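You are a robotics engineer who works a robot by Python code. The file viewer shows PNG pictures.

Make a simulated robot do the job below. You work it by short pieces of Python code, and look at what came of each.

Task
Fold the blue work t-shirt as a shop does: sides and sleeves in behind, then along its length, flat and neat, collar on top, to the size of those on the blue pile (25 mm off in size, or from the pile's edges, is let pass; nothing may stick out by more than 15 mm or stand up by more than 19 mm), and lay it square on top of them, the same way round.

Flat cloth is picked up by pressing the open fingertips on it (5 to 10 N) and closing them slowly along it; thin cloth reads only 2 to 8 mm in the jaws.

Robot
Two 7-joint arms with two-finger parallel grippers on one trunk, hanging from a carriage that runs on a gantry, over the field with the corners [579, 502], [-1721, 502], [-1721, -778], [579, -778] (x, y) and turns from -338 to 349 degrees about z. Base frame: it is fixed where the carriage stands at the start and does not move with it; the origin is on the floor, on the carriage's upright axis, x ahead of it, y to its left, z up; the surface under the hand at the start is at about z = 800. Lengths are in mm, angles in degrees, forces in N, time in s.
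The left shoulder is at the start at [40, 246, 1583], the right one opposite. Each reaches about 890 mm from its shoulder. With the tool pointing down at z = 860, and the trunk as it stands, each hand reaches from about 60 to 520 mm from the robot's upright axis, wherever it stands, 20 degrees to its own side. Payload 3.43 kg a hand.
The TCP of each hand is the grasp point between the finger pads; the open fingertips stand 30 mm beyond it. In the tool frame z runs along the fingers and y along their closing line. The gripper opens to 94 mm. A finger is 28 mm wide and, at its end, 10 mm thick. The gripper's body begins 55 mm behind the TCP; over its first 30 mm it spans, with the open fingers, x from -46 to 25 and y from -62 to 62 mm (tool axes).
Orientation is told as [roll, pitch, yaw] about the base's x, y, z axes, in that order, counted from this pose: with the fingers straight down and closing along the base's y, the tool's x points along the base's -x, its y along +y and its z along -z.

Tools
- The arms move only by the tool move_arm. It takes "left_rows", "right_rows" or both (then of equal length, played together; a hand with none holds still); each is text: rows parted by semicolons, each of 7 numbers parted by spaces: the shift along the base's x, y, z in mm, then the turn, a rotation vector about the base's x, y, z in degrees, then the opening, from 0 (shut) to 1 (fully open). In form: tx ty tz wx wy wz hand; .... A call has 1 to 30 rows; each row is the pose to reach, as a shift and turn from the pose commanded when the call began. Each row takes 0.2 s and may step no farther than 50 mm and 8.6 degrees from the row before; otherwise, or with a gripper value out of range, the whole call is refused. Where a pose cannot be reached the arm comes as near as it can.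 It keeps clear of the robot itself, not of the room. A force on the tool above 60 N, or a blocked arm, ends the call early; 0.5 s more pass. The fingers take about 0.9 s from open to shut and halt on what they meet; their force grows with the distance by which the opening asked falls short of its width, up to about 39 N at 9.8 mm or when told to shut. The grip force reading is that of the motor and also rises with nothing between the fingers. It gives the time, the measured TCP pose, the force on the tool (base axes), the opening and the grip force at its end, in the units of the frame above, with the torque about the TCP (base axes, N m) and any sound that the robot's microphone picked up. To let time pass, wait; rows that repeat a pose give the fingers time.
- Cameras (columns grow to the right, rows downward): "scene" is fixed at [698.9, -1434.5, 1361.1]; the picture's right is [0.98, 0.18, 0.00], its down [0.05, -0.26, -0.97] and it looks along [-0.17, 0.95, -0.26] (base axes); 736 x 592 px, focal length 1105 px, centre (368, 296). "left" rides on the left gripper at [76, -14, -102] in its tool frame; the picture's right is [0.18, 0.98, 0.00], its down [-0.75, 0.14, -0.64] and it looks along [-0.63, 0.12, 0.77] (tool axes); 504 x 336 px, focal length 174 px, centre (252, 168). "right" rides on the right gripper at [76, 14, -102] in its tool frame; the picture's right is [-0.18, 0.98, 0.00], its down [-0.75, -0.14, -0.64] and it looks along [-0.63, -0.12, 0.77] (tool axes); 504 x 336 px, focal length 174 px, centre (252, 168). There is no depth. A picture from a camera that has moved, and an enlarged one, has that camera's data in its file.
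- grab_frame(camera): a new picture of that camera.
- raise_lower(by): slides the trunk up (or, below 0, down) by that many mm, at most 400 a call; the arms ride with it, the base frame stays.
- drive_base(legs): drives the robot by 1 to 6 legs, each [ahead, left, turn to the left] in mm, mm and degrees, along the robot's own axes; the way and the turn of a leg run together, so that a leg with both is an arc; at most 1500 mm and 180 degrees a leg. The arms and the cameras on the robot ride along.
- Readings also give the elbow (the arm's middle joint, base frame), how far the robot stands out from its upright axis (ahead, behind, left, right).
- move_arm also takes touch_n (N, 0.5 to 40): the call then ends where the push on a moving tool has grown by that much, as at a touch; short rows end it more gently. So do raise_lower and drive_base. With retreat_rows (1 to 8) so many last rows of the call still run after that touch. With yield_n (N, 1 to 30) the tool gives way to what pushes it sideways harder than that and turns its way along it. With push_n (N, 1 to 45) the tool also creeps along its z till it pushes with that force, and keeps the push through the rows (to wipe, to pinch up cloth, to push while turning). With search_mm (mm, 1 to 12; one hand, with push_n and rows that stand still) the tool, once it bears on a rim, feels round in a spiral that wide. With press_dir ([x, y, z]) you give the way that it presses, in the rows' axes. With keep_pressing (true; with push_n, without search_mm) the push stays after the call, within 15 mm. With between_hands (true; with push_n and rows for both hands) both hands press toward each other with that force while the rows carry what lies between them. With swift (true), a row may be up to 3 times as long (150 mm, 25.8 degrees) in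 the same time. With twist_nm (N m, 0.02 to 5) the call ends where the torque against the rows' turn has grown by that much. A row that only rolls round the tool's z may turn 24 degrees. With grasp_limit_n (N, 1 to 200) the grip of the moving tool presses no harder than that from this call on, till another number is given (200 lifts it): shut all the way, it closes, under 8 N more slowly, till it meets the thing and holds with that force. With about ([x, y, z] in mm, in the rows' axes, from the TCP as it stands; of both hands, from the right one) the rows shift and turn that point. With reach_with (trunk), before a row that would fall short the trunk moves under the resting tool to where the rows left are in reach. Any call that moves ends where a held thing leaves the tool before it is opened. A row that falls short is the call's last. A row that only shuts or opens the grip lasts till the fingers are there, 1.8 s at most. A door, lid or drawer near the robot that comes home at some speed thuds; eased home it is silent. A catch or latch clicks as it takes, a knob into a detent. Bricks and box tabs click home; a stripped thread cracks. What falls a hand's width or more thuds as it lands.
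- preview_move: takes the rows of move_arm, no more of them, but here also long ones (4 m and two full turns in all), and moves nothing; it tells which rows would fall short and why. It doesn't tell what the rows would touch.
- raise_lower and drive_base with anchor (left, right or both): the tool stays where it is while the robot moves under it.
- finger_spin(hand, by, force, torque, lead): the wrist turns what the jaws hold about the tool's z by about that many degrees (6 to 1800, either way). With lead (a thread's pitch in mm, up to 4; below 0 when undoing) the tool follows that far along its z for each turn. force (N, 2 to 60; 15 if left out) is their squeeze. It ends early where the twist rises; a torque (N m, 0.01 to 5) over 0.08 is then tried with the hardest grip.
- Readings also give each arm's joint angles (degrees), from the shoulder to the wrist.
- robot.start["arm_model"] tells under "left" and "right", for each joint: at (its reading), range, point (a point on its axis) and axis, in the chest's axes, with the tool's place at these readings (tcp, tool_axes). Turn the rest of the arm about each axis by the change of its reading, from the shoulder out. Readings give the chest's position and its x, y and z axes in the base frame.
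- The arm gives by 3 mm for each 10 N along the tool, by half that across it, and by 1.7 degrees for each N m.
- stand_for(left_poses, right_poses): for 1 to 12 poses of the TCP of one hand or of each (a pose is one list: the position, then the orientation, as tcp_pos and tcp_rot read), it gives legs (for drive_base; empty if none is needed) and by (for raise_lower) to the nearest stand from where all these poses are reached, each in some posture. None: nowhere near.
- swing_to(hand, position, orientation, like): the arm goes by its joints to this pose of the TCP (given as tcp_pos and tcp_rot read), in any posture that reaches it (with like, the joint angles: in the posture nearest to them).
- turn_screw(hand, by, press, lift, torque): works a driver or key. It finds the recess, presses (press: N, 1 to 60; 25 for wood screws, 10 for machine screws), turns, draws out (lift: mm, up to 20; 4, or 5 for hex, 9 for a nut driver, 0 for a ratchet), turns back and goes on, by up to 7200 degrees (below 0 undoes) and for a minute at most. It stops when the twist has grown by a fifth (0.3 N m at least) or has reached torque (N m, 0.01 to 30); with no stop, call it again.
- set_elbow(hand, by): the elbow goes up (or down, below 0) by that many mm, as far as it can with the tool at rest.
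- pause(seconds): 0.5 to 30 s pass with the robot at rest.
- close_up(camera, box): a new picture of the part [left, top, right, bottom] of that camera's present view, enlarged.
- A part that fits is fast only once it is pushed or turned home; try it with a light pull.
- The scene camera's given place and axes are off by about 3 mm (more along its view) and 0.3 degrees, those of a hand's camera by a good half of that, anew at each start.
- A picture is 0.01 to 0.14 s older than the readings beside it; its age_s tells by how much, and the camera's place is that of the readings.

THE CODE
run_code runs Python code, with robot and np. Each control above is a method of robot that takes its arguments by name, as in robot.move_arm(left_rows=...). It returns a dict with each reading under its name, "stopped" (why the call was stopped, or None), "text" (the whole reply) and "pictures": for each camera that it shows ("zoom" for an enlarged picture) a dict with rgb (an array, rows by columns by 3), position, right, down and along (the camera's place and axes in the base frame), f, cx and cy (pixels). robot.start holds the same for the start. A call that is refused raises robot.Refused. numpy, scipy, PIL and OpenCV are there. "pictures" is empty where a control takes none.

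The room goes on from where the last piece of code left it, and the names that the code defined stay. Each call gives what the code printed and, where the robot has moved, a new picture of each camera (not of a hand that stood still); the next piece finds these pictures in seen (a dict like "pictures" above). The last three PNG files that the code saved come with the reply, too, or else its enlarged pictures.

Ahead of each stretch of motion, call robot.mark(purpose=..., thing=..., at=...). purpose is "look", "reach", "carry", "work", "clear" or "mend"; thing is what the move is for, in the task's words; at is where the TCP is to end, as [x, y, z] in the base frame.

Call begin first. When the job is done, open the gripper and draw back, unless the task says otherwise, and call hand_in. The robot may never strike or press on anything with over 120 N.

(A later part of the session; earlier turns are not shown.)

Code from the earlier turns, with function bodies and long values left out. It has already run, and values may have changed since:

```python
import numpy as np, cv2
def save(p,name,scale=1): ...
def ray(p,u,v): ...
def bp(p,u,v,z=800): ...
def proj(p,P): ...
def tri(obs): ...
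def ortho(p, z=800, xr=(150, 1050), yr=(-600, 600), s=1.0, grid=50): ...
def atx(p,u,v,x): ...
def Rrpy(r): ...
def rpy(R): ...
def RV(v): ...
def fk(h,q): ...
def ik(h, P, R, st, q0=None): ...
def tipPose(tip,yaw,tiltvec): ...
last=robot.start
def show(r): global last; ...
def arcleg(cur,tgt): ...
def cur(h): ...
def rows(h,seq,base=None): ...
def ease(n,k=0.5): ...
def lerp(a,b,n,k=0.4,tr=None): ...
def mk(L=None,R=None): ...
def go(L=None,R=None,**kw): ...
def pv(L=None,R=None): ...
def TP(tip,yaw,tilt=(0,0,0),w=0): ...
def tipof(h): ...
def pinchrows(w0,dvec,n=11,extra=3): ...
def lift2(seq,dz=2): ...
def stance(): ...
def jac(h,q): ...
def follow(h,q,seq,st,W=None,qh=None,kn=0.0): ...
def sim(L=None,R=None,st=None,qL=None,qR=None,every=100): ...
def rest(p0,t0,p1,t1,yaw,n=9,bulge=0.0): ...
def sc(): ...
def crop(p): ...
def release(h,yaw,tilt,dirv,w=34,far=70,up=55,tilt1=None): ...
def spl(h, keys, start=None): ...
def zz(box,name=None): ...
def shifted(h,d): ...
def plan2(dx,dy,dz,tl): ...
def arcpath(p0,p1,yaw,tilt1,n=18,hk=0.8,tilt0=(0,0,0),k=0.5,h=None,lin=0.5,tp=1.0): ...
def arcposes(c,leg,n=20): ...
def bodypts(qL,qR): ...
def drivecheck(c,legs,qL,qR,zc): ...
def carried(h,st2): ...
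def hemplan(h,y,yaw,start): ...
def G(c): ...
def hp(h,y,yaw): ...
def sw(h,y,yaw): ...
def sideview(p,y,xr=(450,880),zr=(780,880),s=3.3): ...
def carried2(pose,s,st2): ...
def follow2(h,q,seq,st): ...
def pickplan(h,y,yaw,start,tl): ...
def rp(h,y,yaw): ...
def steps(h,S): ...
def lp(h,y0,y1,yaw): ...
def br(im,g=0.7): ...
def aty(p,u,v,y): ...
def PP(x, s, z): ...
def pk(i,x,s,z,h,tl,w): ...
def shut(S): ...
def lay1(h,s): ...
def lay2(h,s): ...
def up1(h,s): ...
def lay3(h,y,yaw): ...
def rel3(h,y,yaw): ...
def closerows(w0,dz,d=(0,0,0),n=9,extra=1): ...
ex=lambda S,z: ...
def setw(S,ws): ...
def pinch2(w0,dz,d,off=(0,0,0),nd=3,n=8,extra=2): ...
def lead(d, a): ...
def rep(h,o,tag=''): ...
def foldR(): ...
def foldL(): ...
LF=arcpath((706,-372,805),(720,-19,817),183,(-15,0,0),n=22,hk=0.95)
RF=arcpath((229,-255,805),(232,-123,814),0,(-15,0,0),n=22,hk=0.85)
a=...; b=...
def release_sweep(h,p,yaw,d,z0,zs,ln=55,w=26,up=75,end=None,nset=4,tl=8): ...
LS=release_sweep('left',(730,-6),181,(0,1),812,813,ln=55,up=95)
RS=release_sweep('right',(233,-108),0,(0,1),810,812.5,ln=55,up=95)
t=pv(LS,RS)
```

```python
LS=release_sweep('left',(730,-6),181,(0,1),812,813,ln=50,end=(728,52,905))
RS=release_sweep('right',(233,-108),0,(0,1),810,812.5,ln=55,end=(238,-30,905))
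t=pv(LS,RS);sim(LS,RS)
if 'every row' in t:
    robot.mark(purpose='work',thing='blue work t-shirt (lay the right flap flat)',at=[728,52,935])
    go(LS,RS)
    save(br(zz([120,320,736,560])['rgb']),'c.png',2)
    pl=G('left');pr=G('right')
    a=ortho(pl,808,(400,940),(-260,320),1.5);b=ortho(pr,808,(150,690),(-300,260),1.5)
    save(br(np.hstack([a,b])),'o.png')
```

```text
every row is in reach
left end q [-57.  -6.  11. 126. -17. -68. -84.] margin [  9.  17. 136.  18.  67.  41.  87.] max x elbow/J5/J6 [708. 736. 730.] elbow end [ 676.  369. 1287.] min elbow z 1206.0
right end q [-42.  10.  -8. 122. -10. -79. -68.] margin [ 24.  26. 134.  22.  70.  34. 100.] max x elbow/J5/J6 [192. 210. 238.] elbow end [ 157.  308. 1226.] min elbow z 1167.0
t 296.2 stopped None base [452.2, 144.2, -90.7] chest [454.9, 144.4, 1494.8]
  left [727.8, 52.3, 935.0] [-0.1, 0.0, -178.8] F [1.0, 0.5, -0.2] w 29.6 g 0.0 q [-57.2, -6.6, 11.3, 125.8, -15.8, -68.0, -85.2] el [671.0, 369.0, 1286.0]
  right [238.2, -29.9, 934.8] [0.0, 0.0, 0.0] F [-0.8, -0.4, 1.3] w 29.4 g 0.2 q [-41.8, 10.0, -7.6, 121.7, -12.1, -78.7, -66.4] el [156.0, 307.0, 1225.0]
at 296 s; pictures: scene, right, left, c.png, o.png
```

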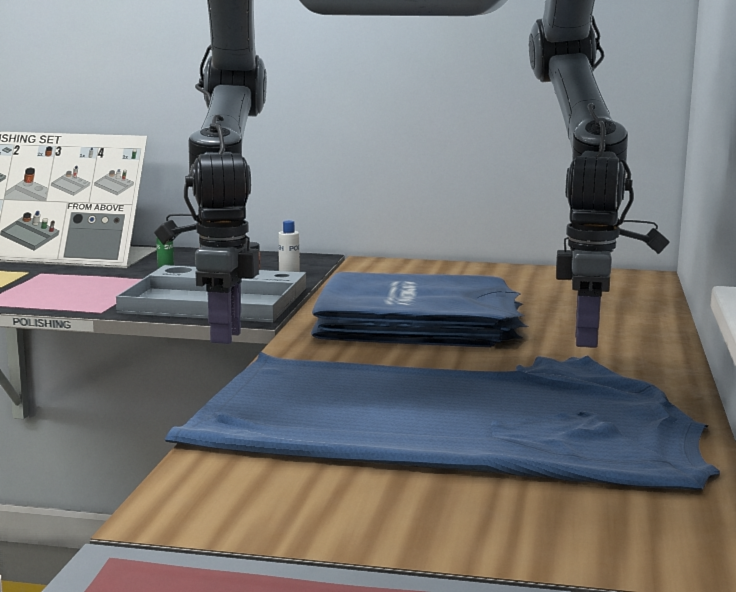

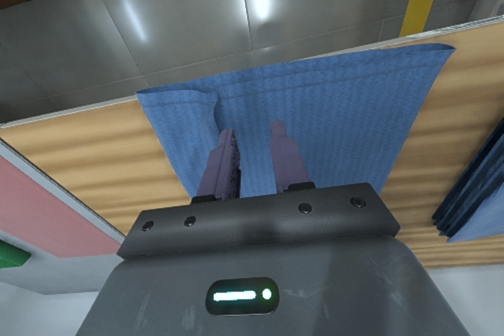

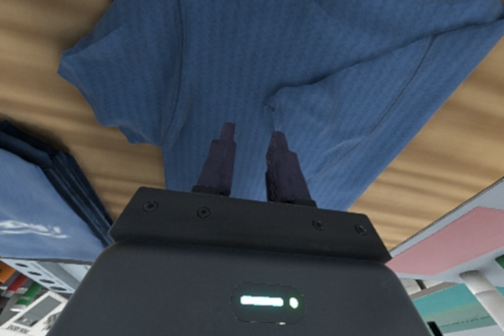

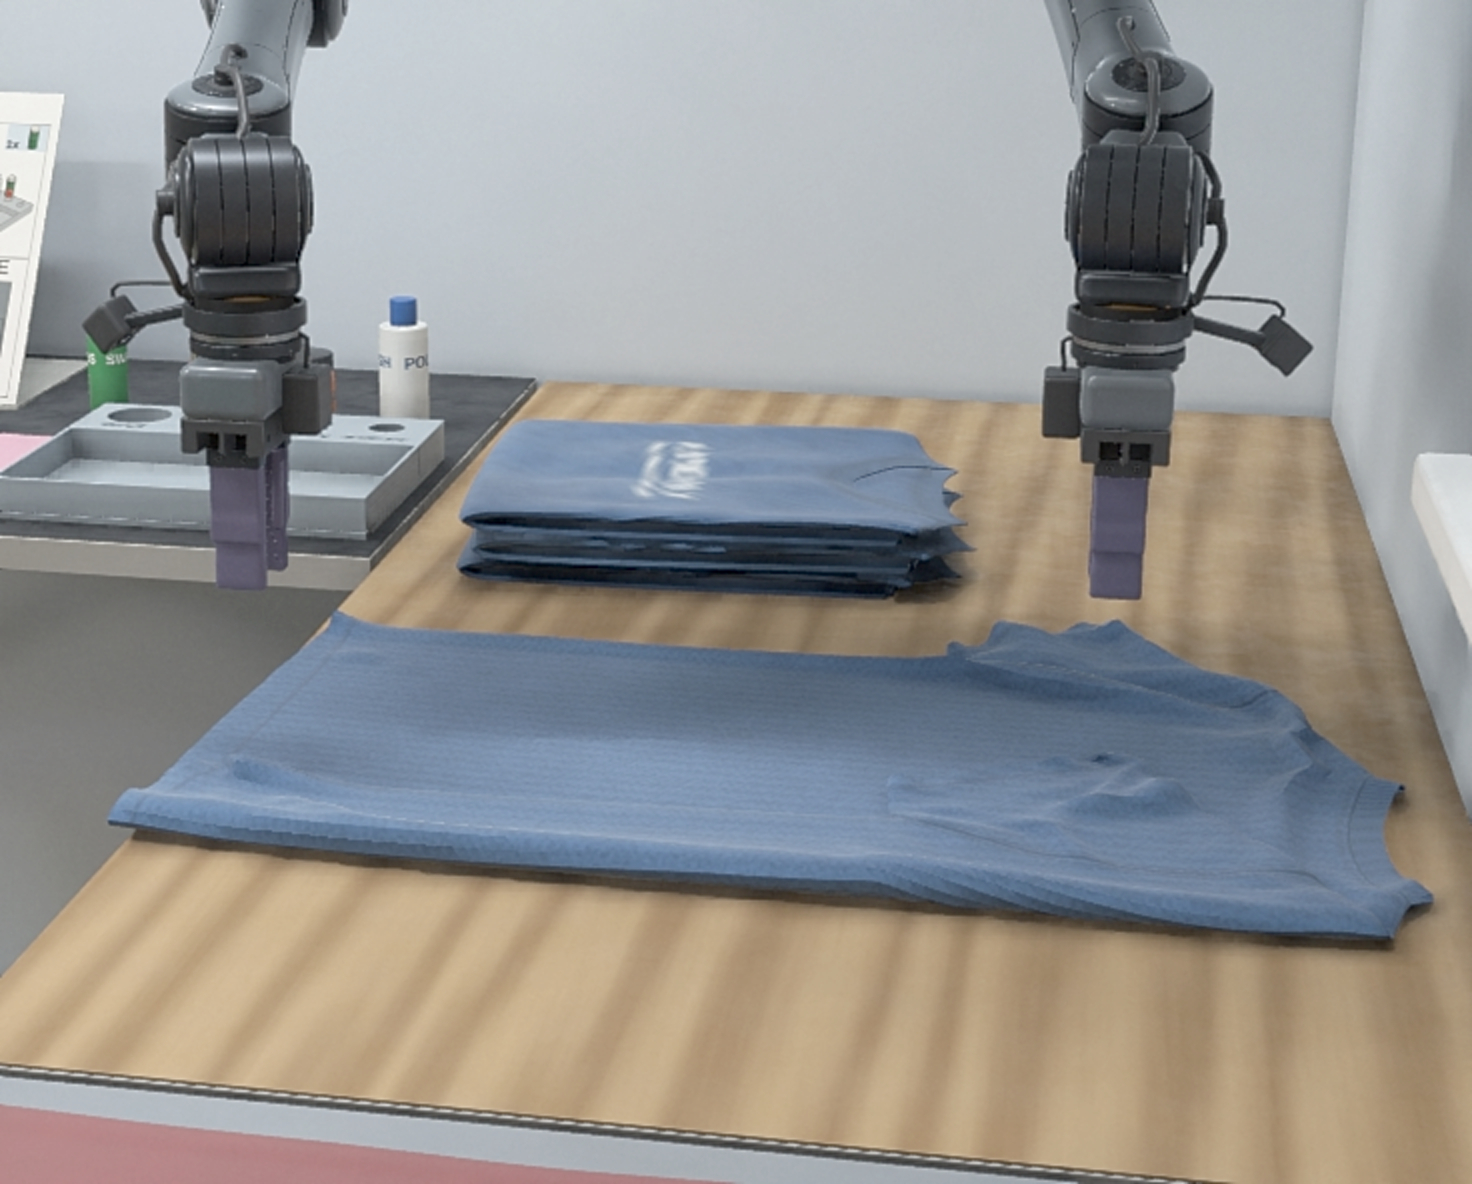

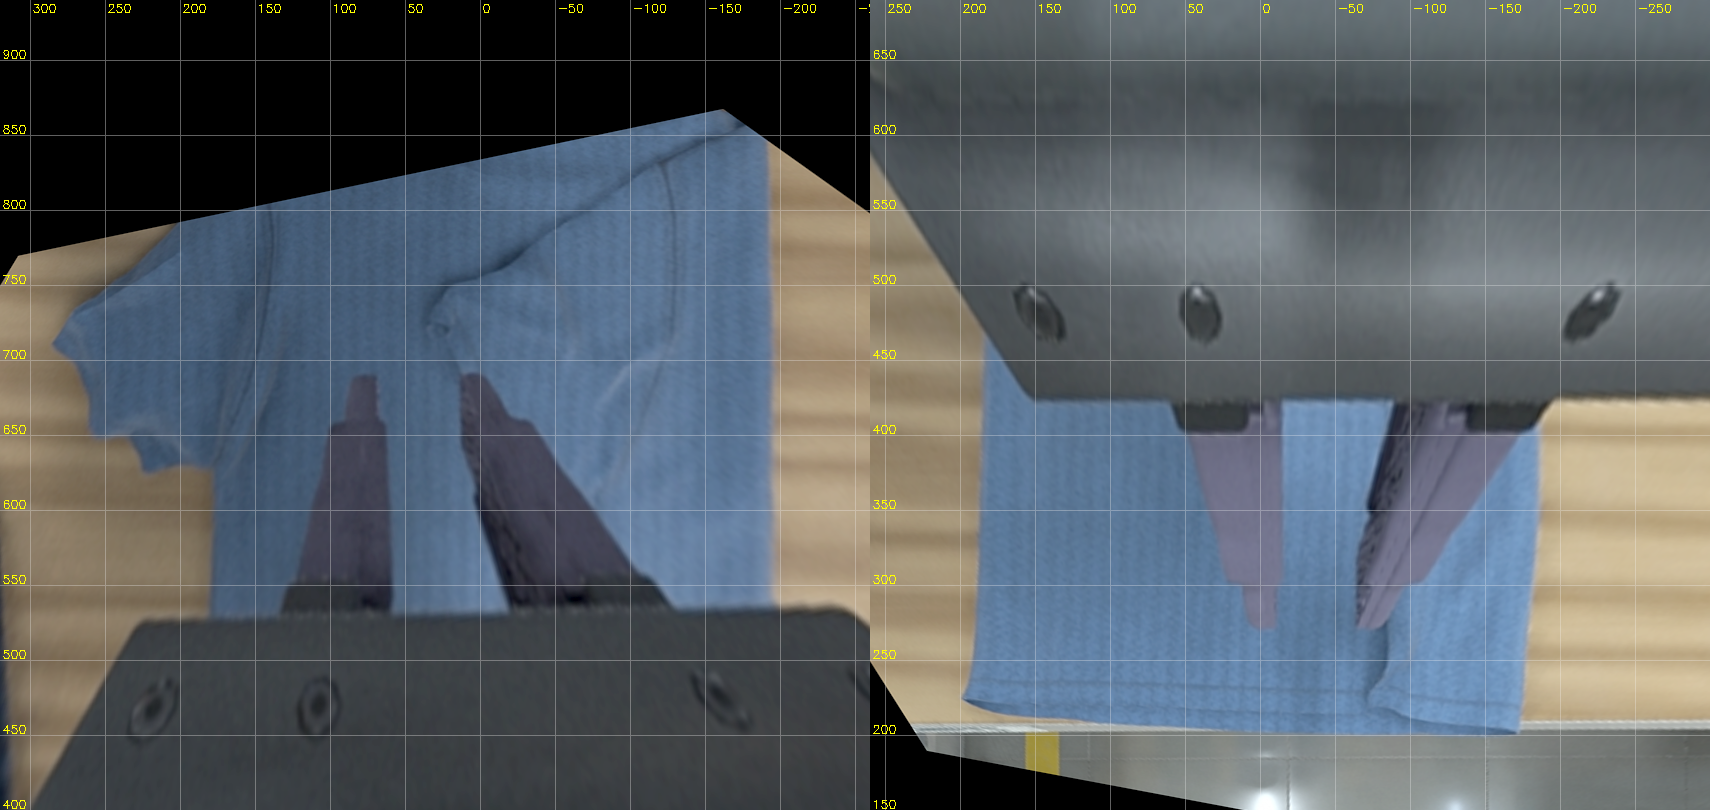

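```python
robot.mark(purpose='reach',thing='blue work t-shirt (left sleeve and hem corner)',at=[709,264,855])
c=last['robot x, y, heading'];show(robot.drive_base(legs=[arcleg(c,[455,392,-90.3])]))
pl=G('left');pr=G('right')
a=ortho(pl,810,(580,830),(100,350),3);b=ortho(pr,810,(170,420),(50,300),3)
save(br(np.hstack([a,b])),'o.png')
```

```text
t 298.3 stopped None base [455.1, 393.2, -90.4] chest [457.4, 389.3, 1494.8]
  left [730.6, 298.0, 934.8] [-0.2, 0.1, -178.6] F [0.4, 0.9, 1.7] w 29.6 g 0.0 q [-57.1, -6.6, 11.3, 125.8, -15.7, -68.0, -85.2] el [672.0, 614.0, 1286.0]
  right [241.2, 214.3, 934.6] [0.0, 0.0, 0.2] F [-0.5, 0.7, -0.5] w 29.4 g 0.0 q [-41.7, 10.0, -7.6, 121.6, -12.2, -78.7, -66.4] el [158.0, 551.0, 1225.0]
at 298 s; pictures: scene, right, left, o.png
```

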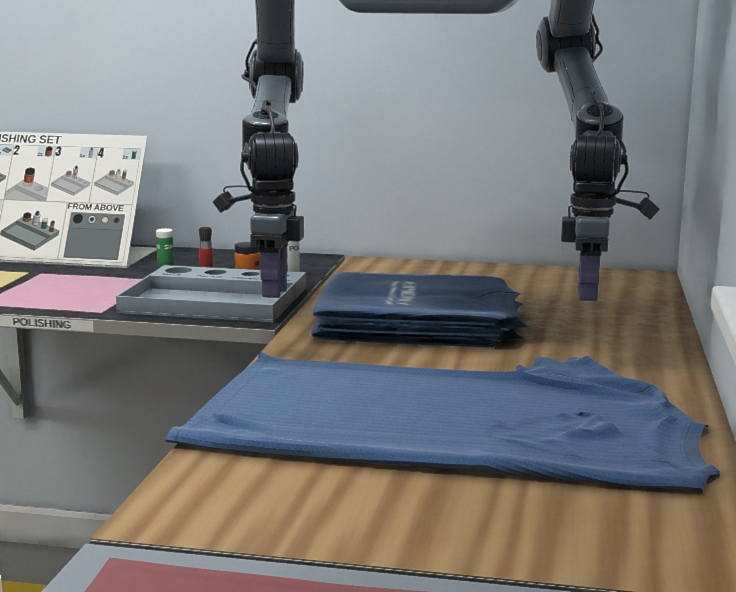

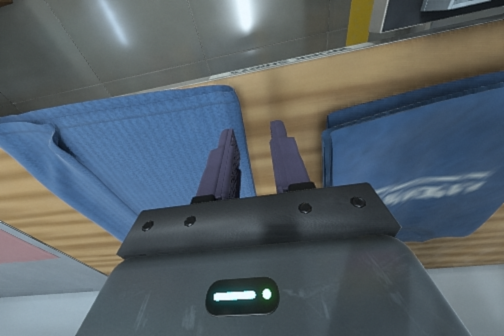

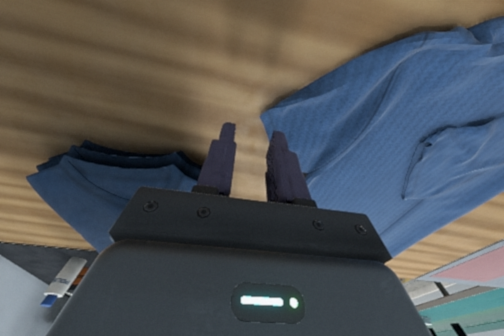

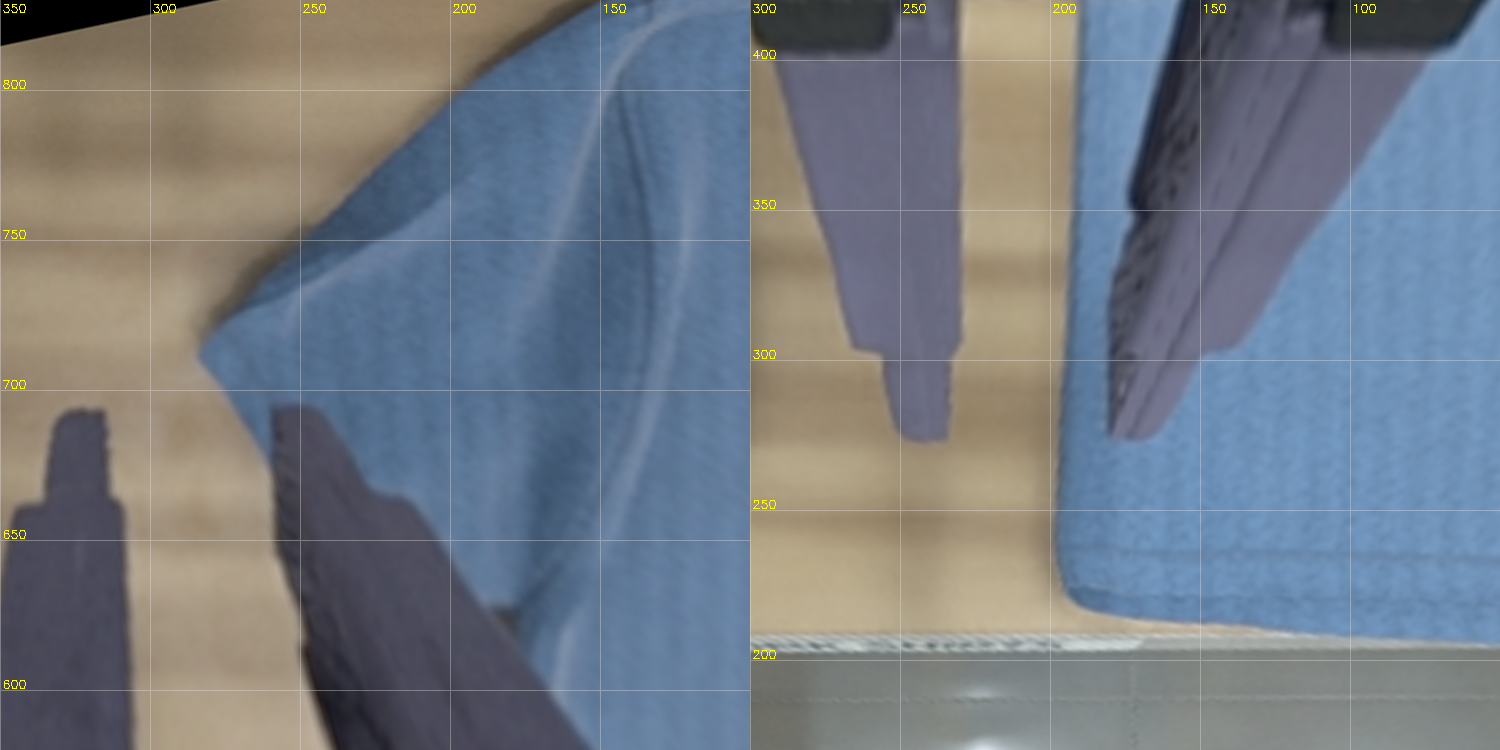

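```python
def pinch_path(h,c,yaw,w0,d,zp,nap=8,n=8,extra=2,via=None,tilt=(0,0,0)):
    # c: xy of the open hand's middle, d: towards the finger that stays still, zp: commanded fingertip height
    d=np.array([d[0],d[1],0.]);keys=([via] if via else [])+[(nap-2,(c[0],c[1],zp+14),yaw,tilt,w0),(nap,(c[0],c[1],zp),yaw,tilt,w0)]
    A=spl(h,keys);B=[]
    for i in range(1,n+1):
        w=w0*(1-i/n);s=(w0-max(w,6))/2;B.append(TP(np.array([c[0],c[1],zp])+d*s,yaw,tilt,w))
    return A+B+[B[-1]]*extra
LP=pinch_path('left',(710,260.5),184,31,(0,-1),799.5);RP=pinch_path('right',(241,179),0,30,(0,-1),800)
print(steps('left',LP),steps('right',RP));t=pv(LP,RP);sim(LP,RP)
if 'every row' in t:
    go(LP,RP,grasp_limit_n=20)
    a=robot.close_up(camera='right',box=[170,80,350,200])['pictures']['zoom']
    b=robot.close_up(camera='left',box=[150,80,330,200])['pictures']['zoom']
    save(br(np.hstack([b['rgb'],a['rgb']])),'a.png',1.5)
```

```text
(np.float64(23.6), np.float64(0.4)) (np.float64(22.4), np.float64(0.0))
every row is in reach
left end q [-42.   0.   1. 103.  -2. -61. -85.] margin [ 12.  20. 139.  22.  74.  48.  87.] max x elbow/J5/J6 [706. 728. 725.] elbow end [ 706.  549. 1221.] min elbow z 1221.0
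right end q [-27.  10. -11.  97. -10. -68. -67.] margin [ 27.  33. 135.  27.  72.  38. 105.] max x elbow/J5/J6 [158. 212. 241.] elbow end [ 158.  478. 1184.] min elbow z 1184.0
t 302.6 stopped None base [455.1, 393.7, -90.4] chest [457.6, 390.2, 1495.5]
  left [710.2, 250.2, 832.4] [-0.1, 0.2, -176.1] F [1.0, 5.1, 13.1] w 3.8 g 21.0 q [-42.0, 0.3, 1.1, 103.4, -1.7, -61.5, -84.9] el [707.0, 551.0, 1223.0]
  right [241.5, 169.0, 832.1] [0.1, 0.0, 0.1] F [-0.1, 4.6, 10.8] w 5.2 g 20.6 q [-27.5, 10.5, -11.5, 97.4, -10.3, -68.1, -65.9] el [156.0, 479.0, 1185.0]
at 303 s; pictures: scene, right, left, a.png
```

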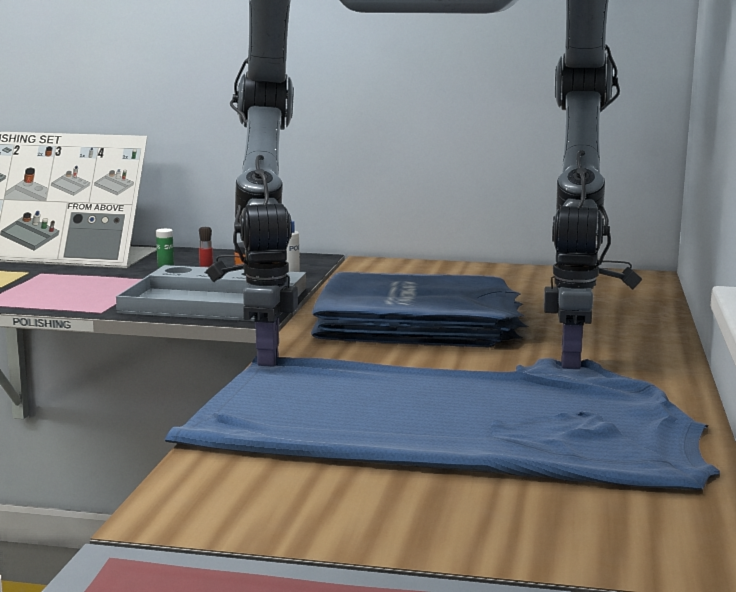

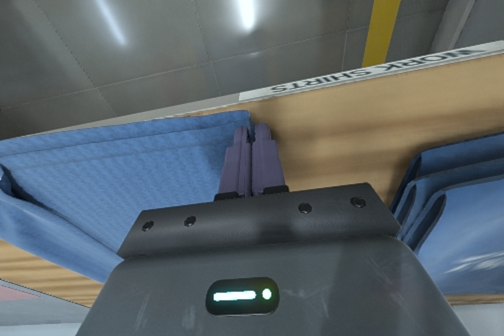

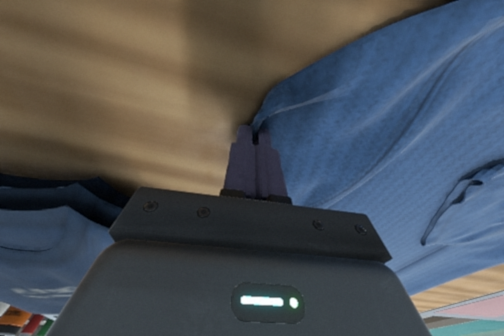

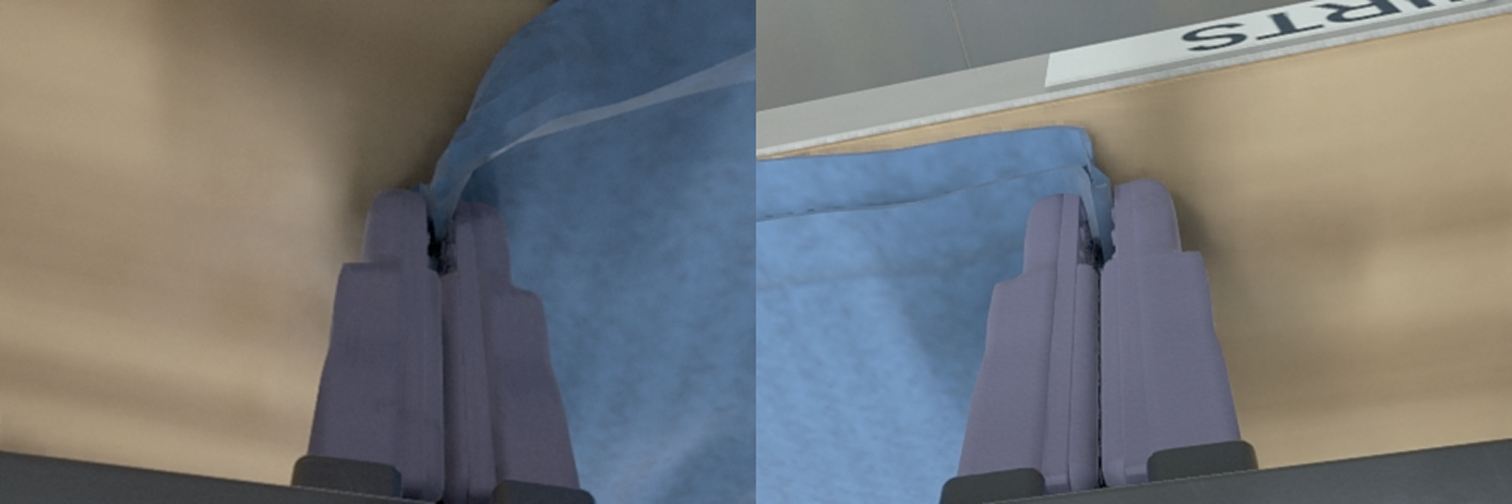

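```python
LF=arcpath((711,256,806),(718,-62,825),182,(8,0,0),n=22,hk=0.95)
RF=arcpath((241,169,806),(240,30,817),0,(8,0,0),n=22,hk=0.85)
print(steps('left',LF),steps('right',RF));t=pv(LF,RF);sim(LF,RF)
if 'every row' in t:
    robot.mark(purpose='work',thing='blue work t-shirt (fold the left side in)',at=[718,-66,852])
    go(LF,RF)
    save(br(zz([120,320,736,560])['rgb']),'c.png',2)
    pl=G('left');pr=G('right')
    a=ortho(pl,808,(400,940),(-260,200),1.6);b=ortho(pr,808,(150,690),(-260,200),1.6)
    save(br(np.hstack([a,b])),'o.png')
```

```text
(np.float64(25.5), np.float64(1.9)) (np.float64(11.0), np.float64(0.5))
every row is in reach
left end q [ 12.   1.   2.  62.  -4. -82. -86.] margin [ 22.  20. 142.  20.  78.  12.  85.] max x elbow/J5/J6 [711. 721. 718.] elbow end [ 711.  246. 1171.] min elbow z 1155.0
right end q [ -3.   2.  -3.  78. -16. -83. -71.] margin [ 38.  24. 136.  40.  67.  27. 101.] max x elbow/J5/J6 [208. 215. 241.] elbow end [ 203.  337. 1156.] min elbow z 1155.0
t 307.5 stopped None base [455.1, 393.7, -90.4] chest [457.3, 389.7, 1494.5]
  left [717.9, -68.4, 852.1] [-7.8, -0.1, -177.8] F [0.0, 0.4, 2.0] w 3.8 g 20.7 q [12.6, 1.4, 2.5, 61.3, -6.3, -81.6, -84.0] el [712.0, 244.0, 1171.0]
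  right [239.6, 24.3, 844.4] [7.8, 0.2, 0.0] F [-1.2, -0.2, 1.7] w 5.0 g 20.9 q [-2.4, 2.0, -3.8, 77.8, -16.9, -82.7, -70.0] el [201.0, 335.0, 1155.0]
at 308 s; pictures: scene, right, left, c.png, o.png
```

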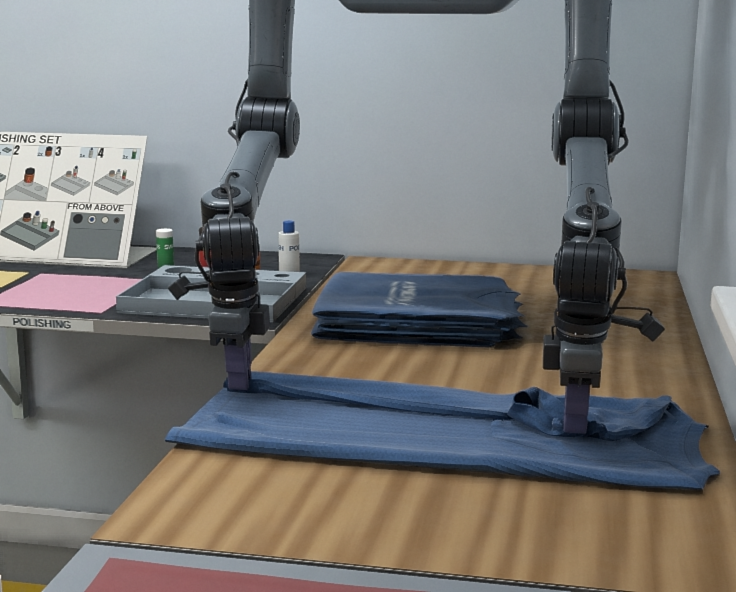

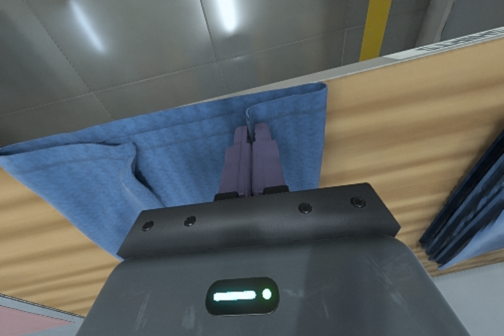

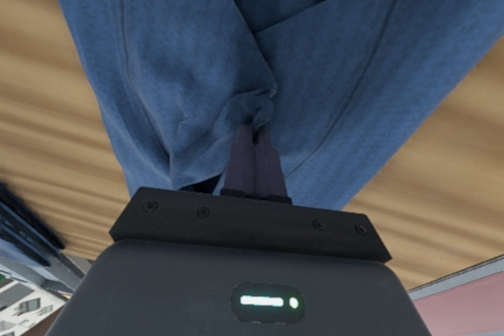

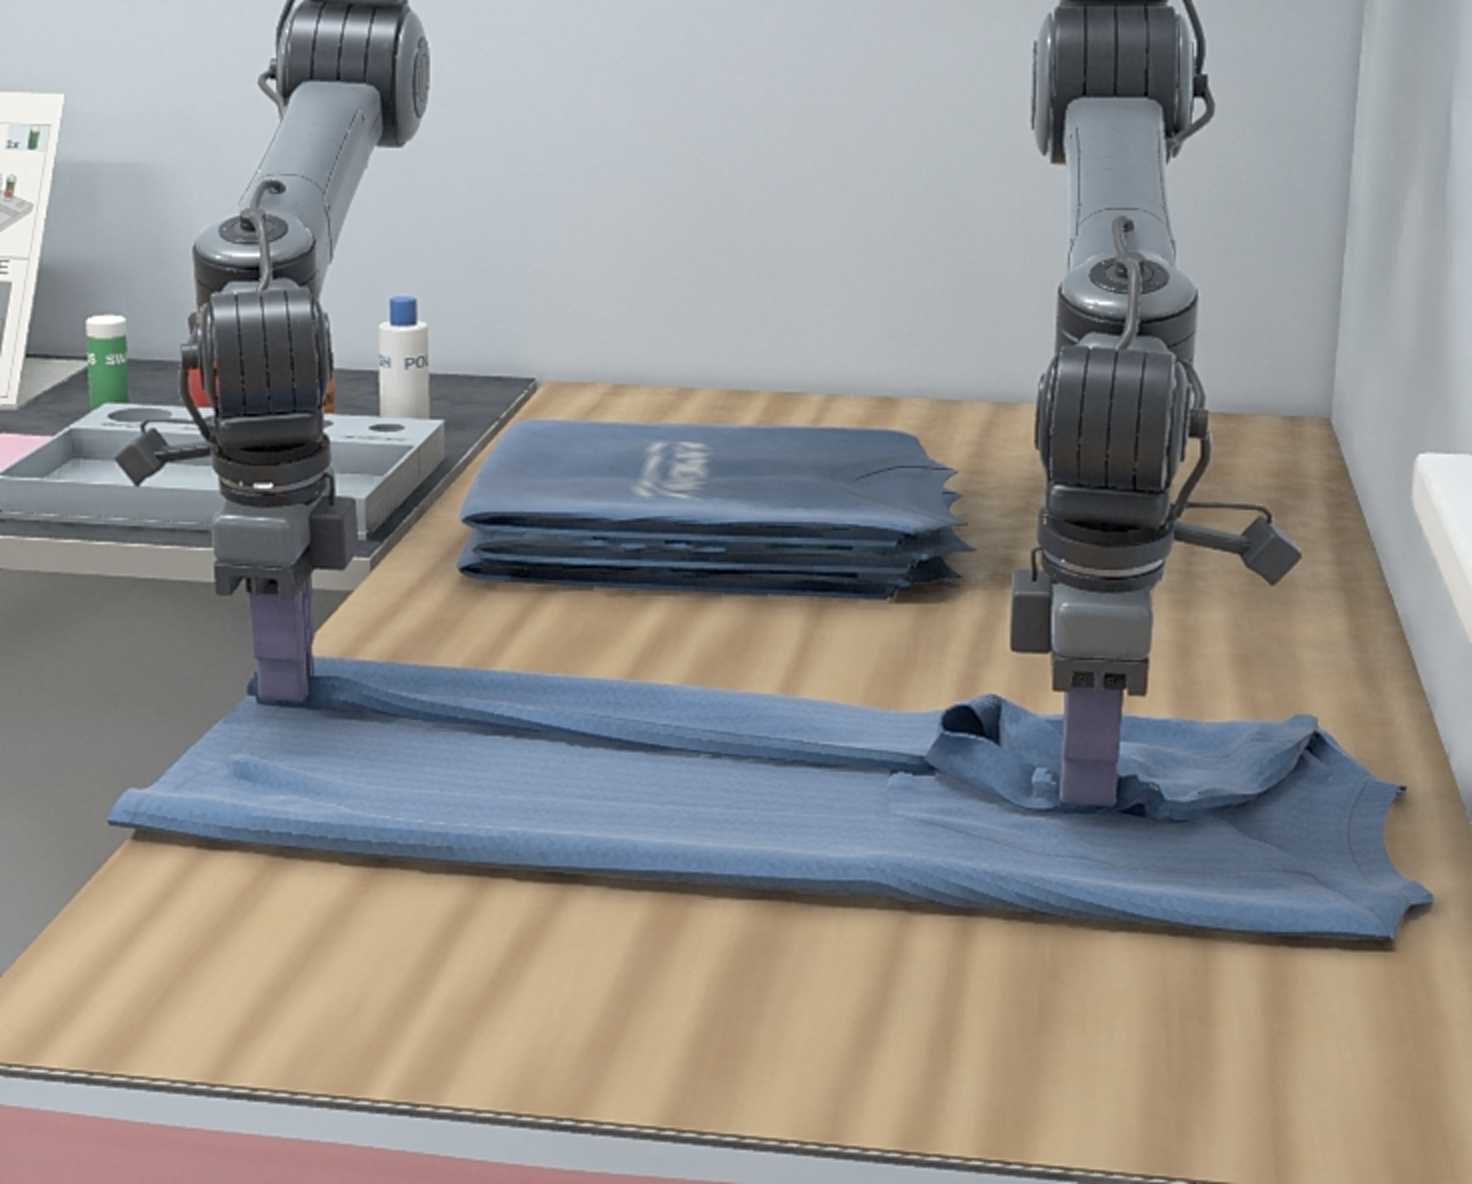

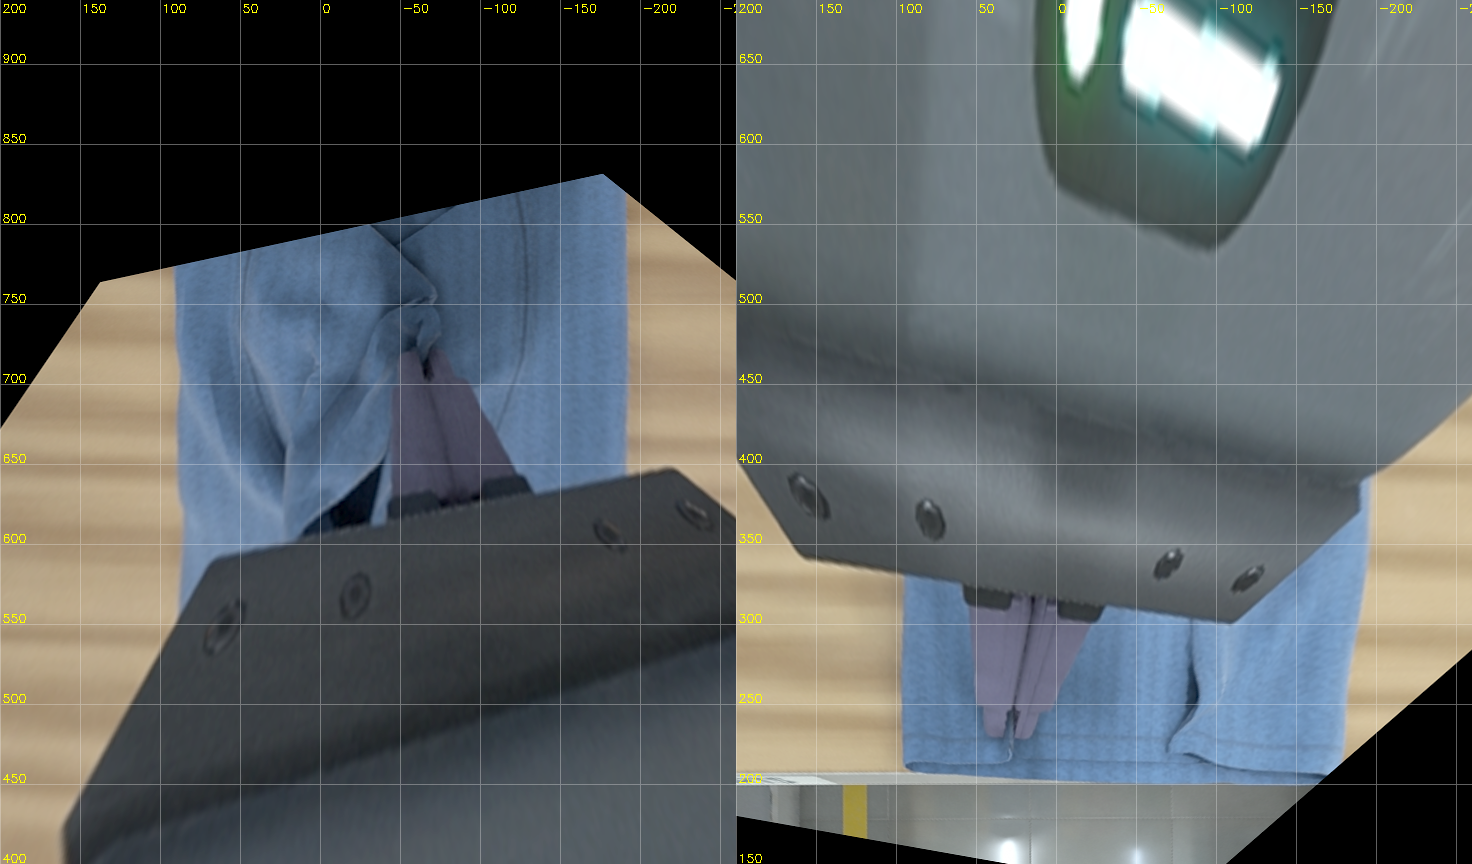

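```python
z1=zz([480,370,700,470]);z2=robot.close_up(camera='left',box=[60,0,330,200])['pictures']['zoom']
save(br(z1['rgb']),'a.png',2);save(br(z2['rgb']),'b.png',2.5)
```

```text
at 308 s; pictures: a.png, b.png
```

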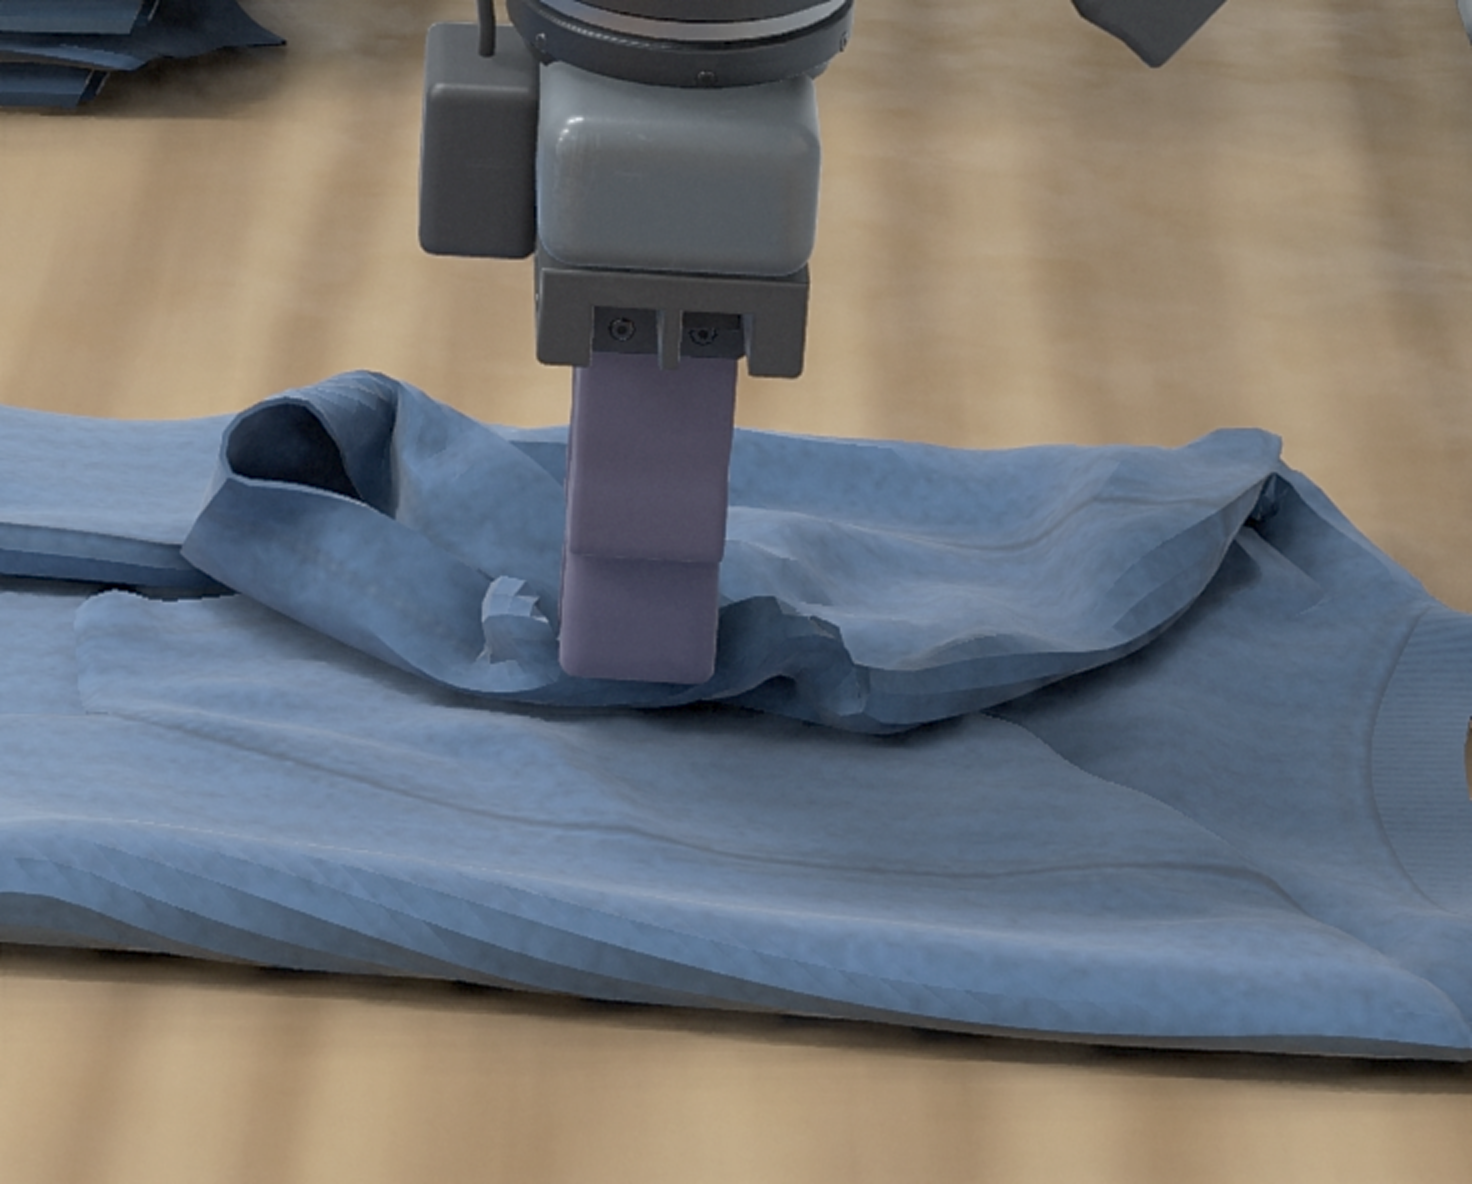

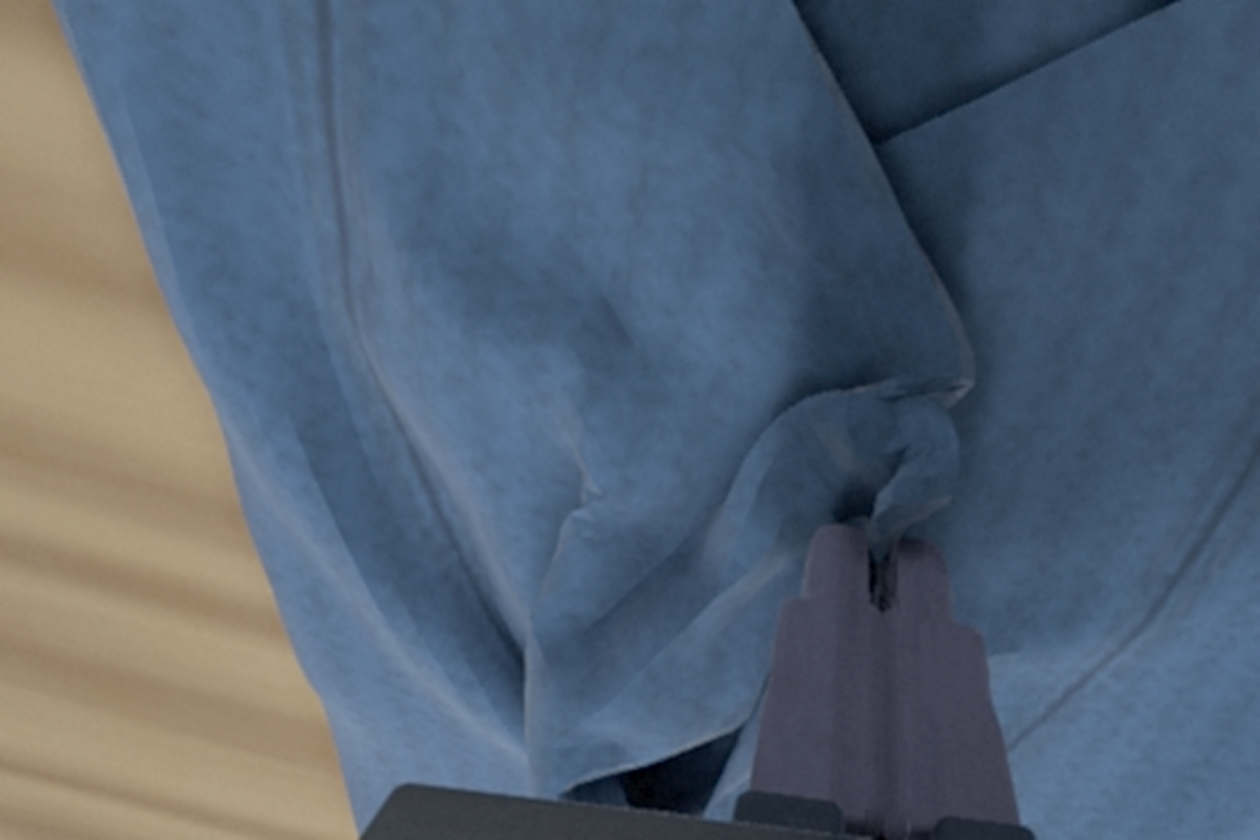

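```python
A=shut(spl('left',[(5,(722,-84,820),178,(27,0,0),0)]))
B=spl('left',[(2,(722,-85,824),178,(22,0,0),26),(6,(720,-88,818),178,(-8,0,0),26),(11,(714,-135,816),178,(-8,0,0),26),(15,(705,-140,915),180,(0,0,0),30)],start=A[-1])
LS=A+setw(B,[26,26,26])
A=shut(spl('right',[(5,(240,14,812),0,(22,0,0),0)]))
B=spl('right',[(2,(240,13,817),0,(17,0,0),26),(6,(241,10,812.5),0,(-8,0,0),26),(11,(243,-42,812.5),0,(-8,0,0),26),(15,(255,-50,915),0,(0,0,0),30)],start=A[-1])
RS=A+setw(B,[26,26,26])
print(steps('left',LS),steps('right',RS));t=pv(LS,RS);sim(LS,RS)
if 'every row' in t:
    robot.mark(purpose='work',thing='blue work t-shirt (lay the left flap flat)',at=[705,-140,945])
    go(LS,RS)
    save(br(zz([120,320,736,560])['rgb']),'c.png',2)
    pl=G('left');pr=G('right')
    a=ortho(pl,808,(400,940),(-260,200),1.6);b=ortho(pr,808,(150,690),(-260,200),1.6)
    save(br(np.hstack([a,b])),'o.png')
```

```text
(np.float64(35.8), np.float64(7.5)) (np.float64(37.1), np.float64(6.3))
left hand would fall short: row 5 (row 5: the arm is stretched; short by 5.0 mm and 3.0 degrees; another posture of the arm reaches the last pose; with reach_with the robot looks for a place from which the rows are in reach)
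left end q [ 80.   1.   0. -51.   0. -29. -90.] margin [ 83.  22. 140. -53.  50.  28.  50.] max x elbow/J5/J6 [716. 727. 742.] elbow end [ 705.    9. 1466.] min elbow z 1179.0
right end q [  2.  -1.  -3.  89. -18. -91. -70.] margin [ 57.  22. 136.  55.  66.  23.  99.] max x elbow/J5/J6 [215. 228. 255.] elbow end [ 215.  307. 1157.] min elbow z 1155.0
at 308 s; pictures: scene
```

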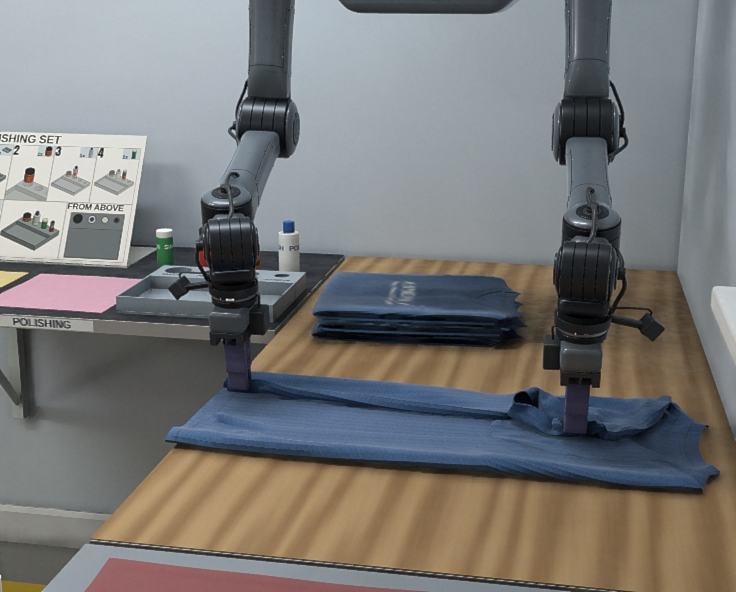

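```python
A=shut(spl('left',[(5,(722,-84,819),178,(19,0,0),0)]))
B=spl('left',[(2,(722,-85,822),178,(15,0,0),26),(6,(720,-88,818),178,(-8,0,0),26),(11,(714,-135,816),178,(-8,0,0),26),(15,(705,-130,915),180,(0,0,0),30)],start=A[-1])
LS=A+setw(B,[26,26,26])
print(steps('left',LS),steps('right',RS));t=pv(LS,RS);sim(LS,RS)
if 'every row' in t:
    robot.mark(purpose='work',thing='blue work t-shirt (lay the left flap flat)',at=[705,-130,945])
    go(LS,RS)
    save(br(zz([120,320,736,560])['rgb']),'c.png',2)
    pl=G('left');pr=G('right')
    a=ortho(pl,808,(400,940),(-260,200),1.6);b=ortho(pr,808,(150,690),(-260,200),1.6)
    save(br(np.hstack([a,b])),'o.png')
```

```text
(np.float64(35.8), np.float64(5.8)) (np.float64(37.1), np.float64(6.3))
every row is in reach
left end q [ 15.   1.   2.  74.  -7. -89. -84.] margin [ 72.  24. 145.  32.  76.  26.  85.] max x elbow/J5/J6 [720. 729. 722.] elbow end [ 707.  230. 1175.] min elbow z 1161.0
right end q [  2.  -1.  -3.  89. -18. -91. -70.] margin [ 57.  22. 136.  55.  66.  23.  99.] max x elbow/J5/J6 [215. 228. 255.] elbow end [ 215.  307. 1157.] min elbow z 1155.0
t 312.4 stopped None base [455.1, 393.7, -90.4] chest [457.3, 389.5, 1494.8]
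  left [705.0, -129.8, 945.0] [0.0, 0.2, 179.7] F [0.0, 0.4, 1.6] w 29.8 g 0.1 q [15.0, 0.7, 1.4, 73.5, -7.3, -88.5, -84.1] el [706.9, 230.0, 1176.0]
  right [254.8, -49.7, 945.8] [0.1, -0.4, 0.0] F [-0.9, 0.2, 1.5] w 30.0 g 0.0 q [2.2, -1.0, -2.3, 89.2, -17.7, -91.7, -70.4] el [217.0, 307.0, 1158.0]
at 312 s; pictures: scene, right, left, c.png, o.png
```

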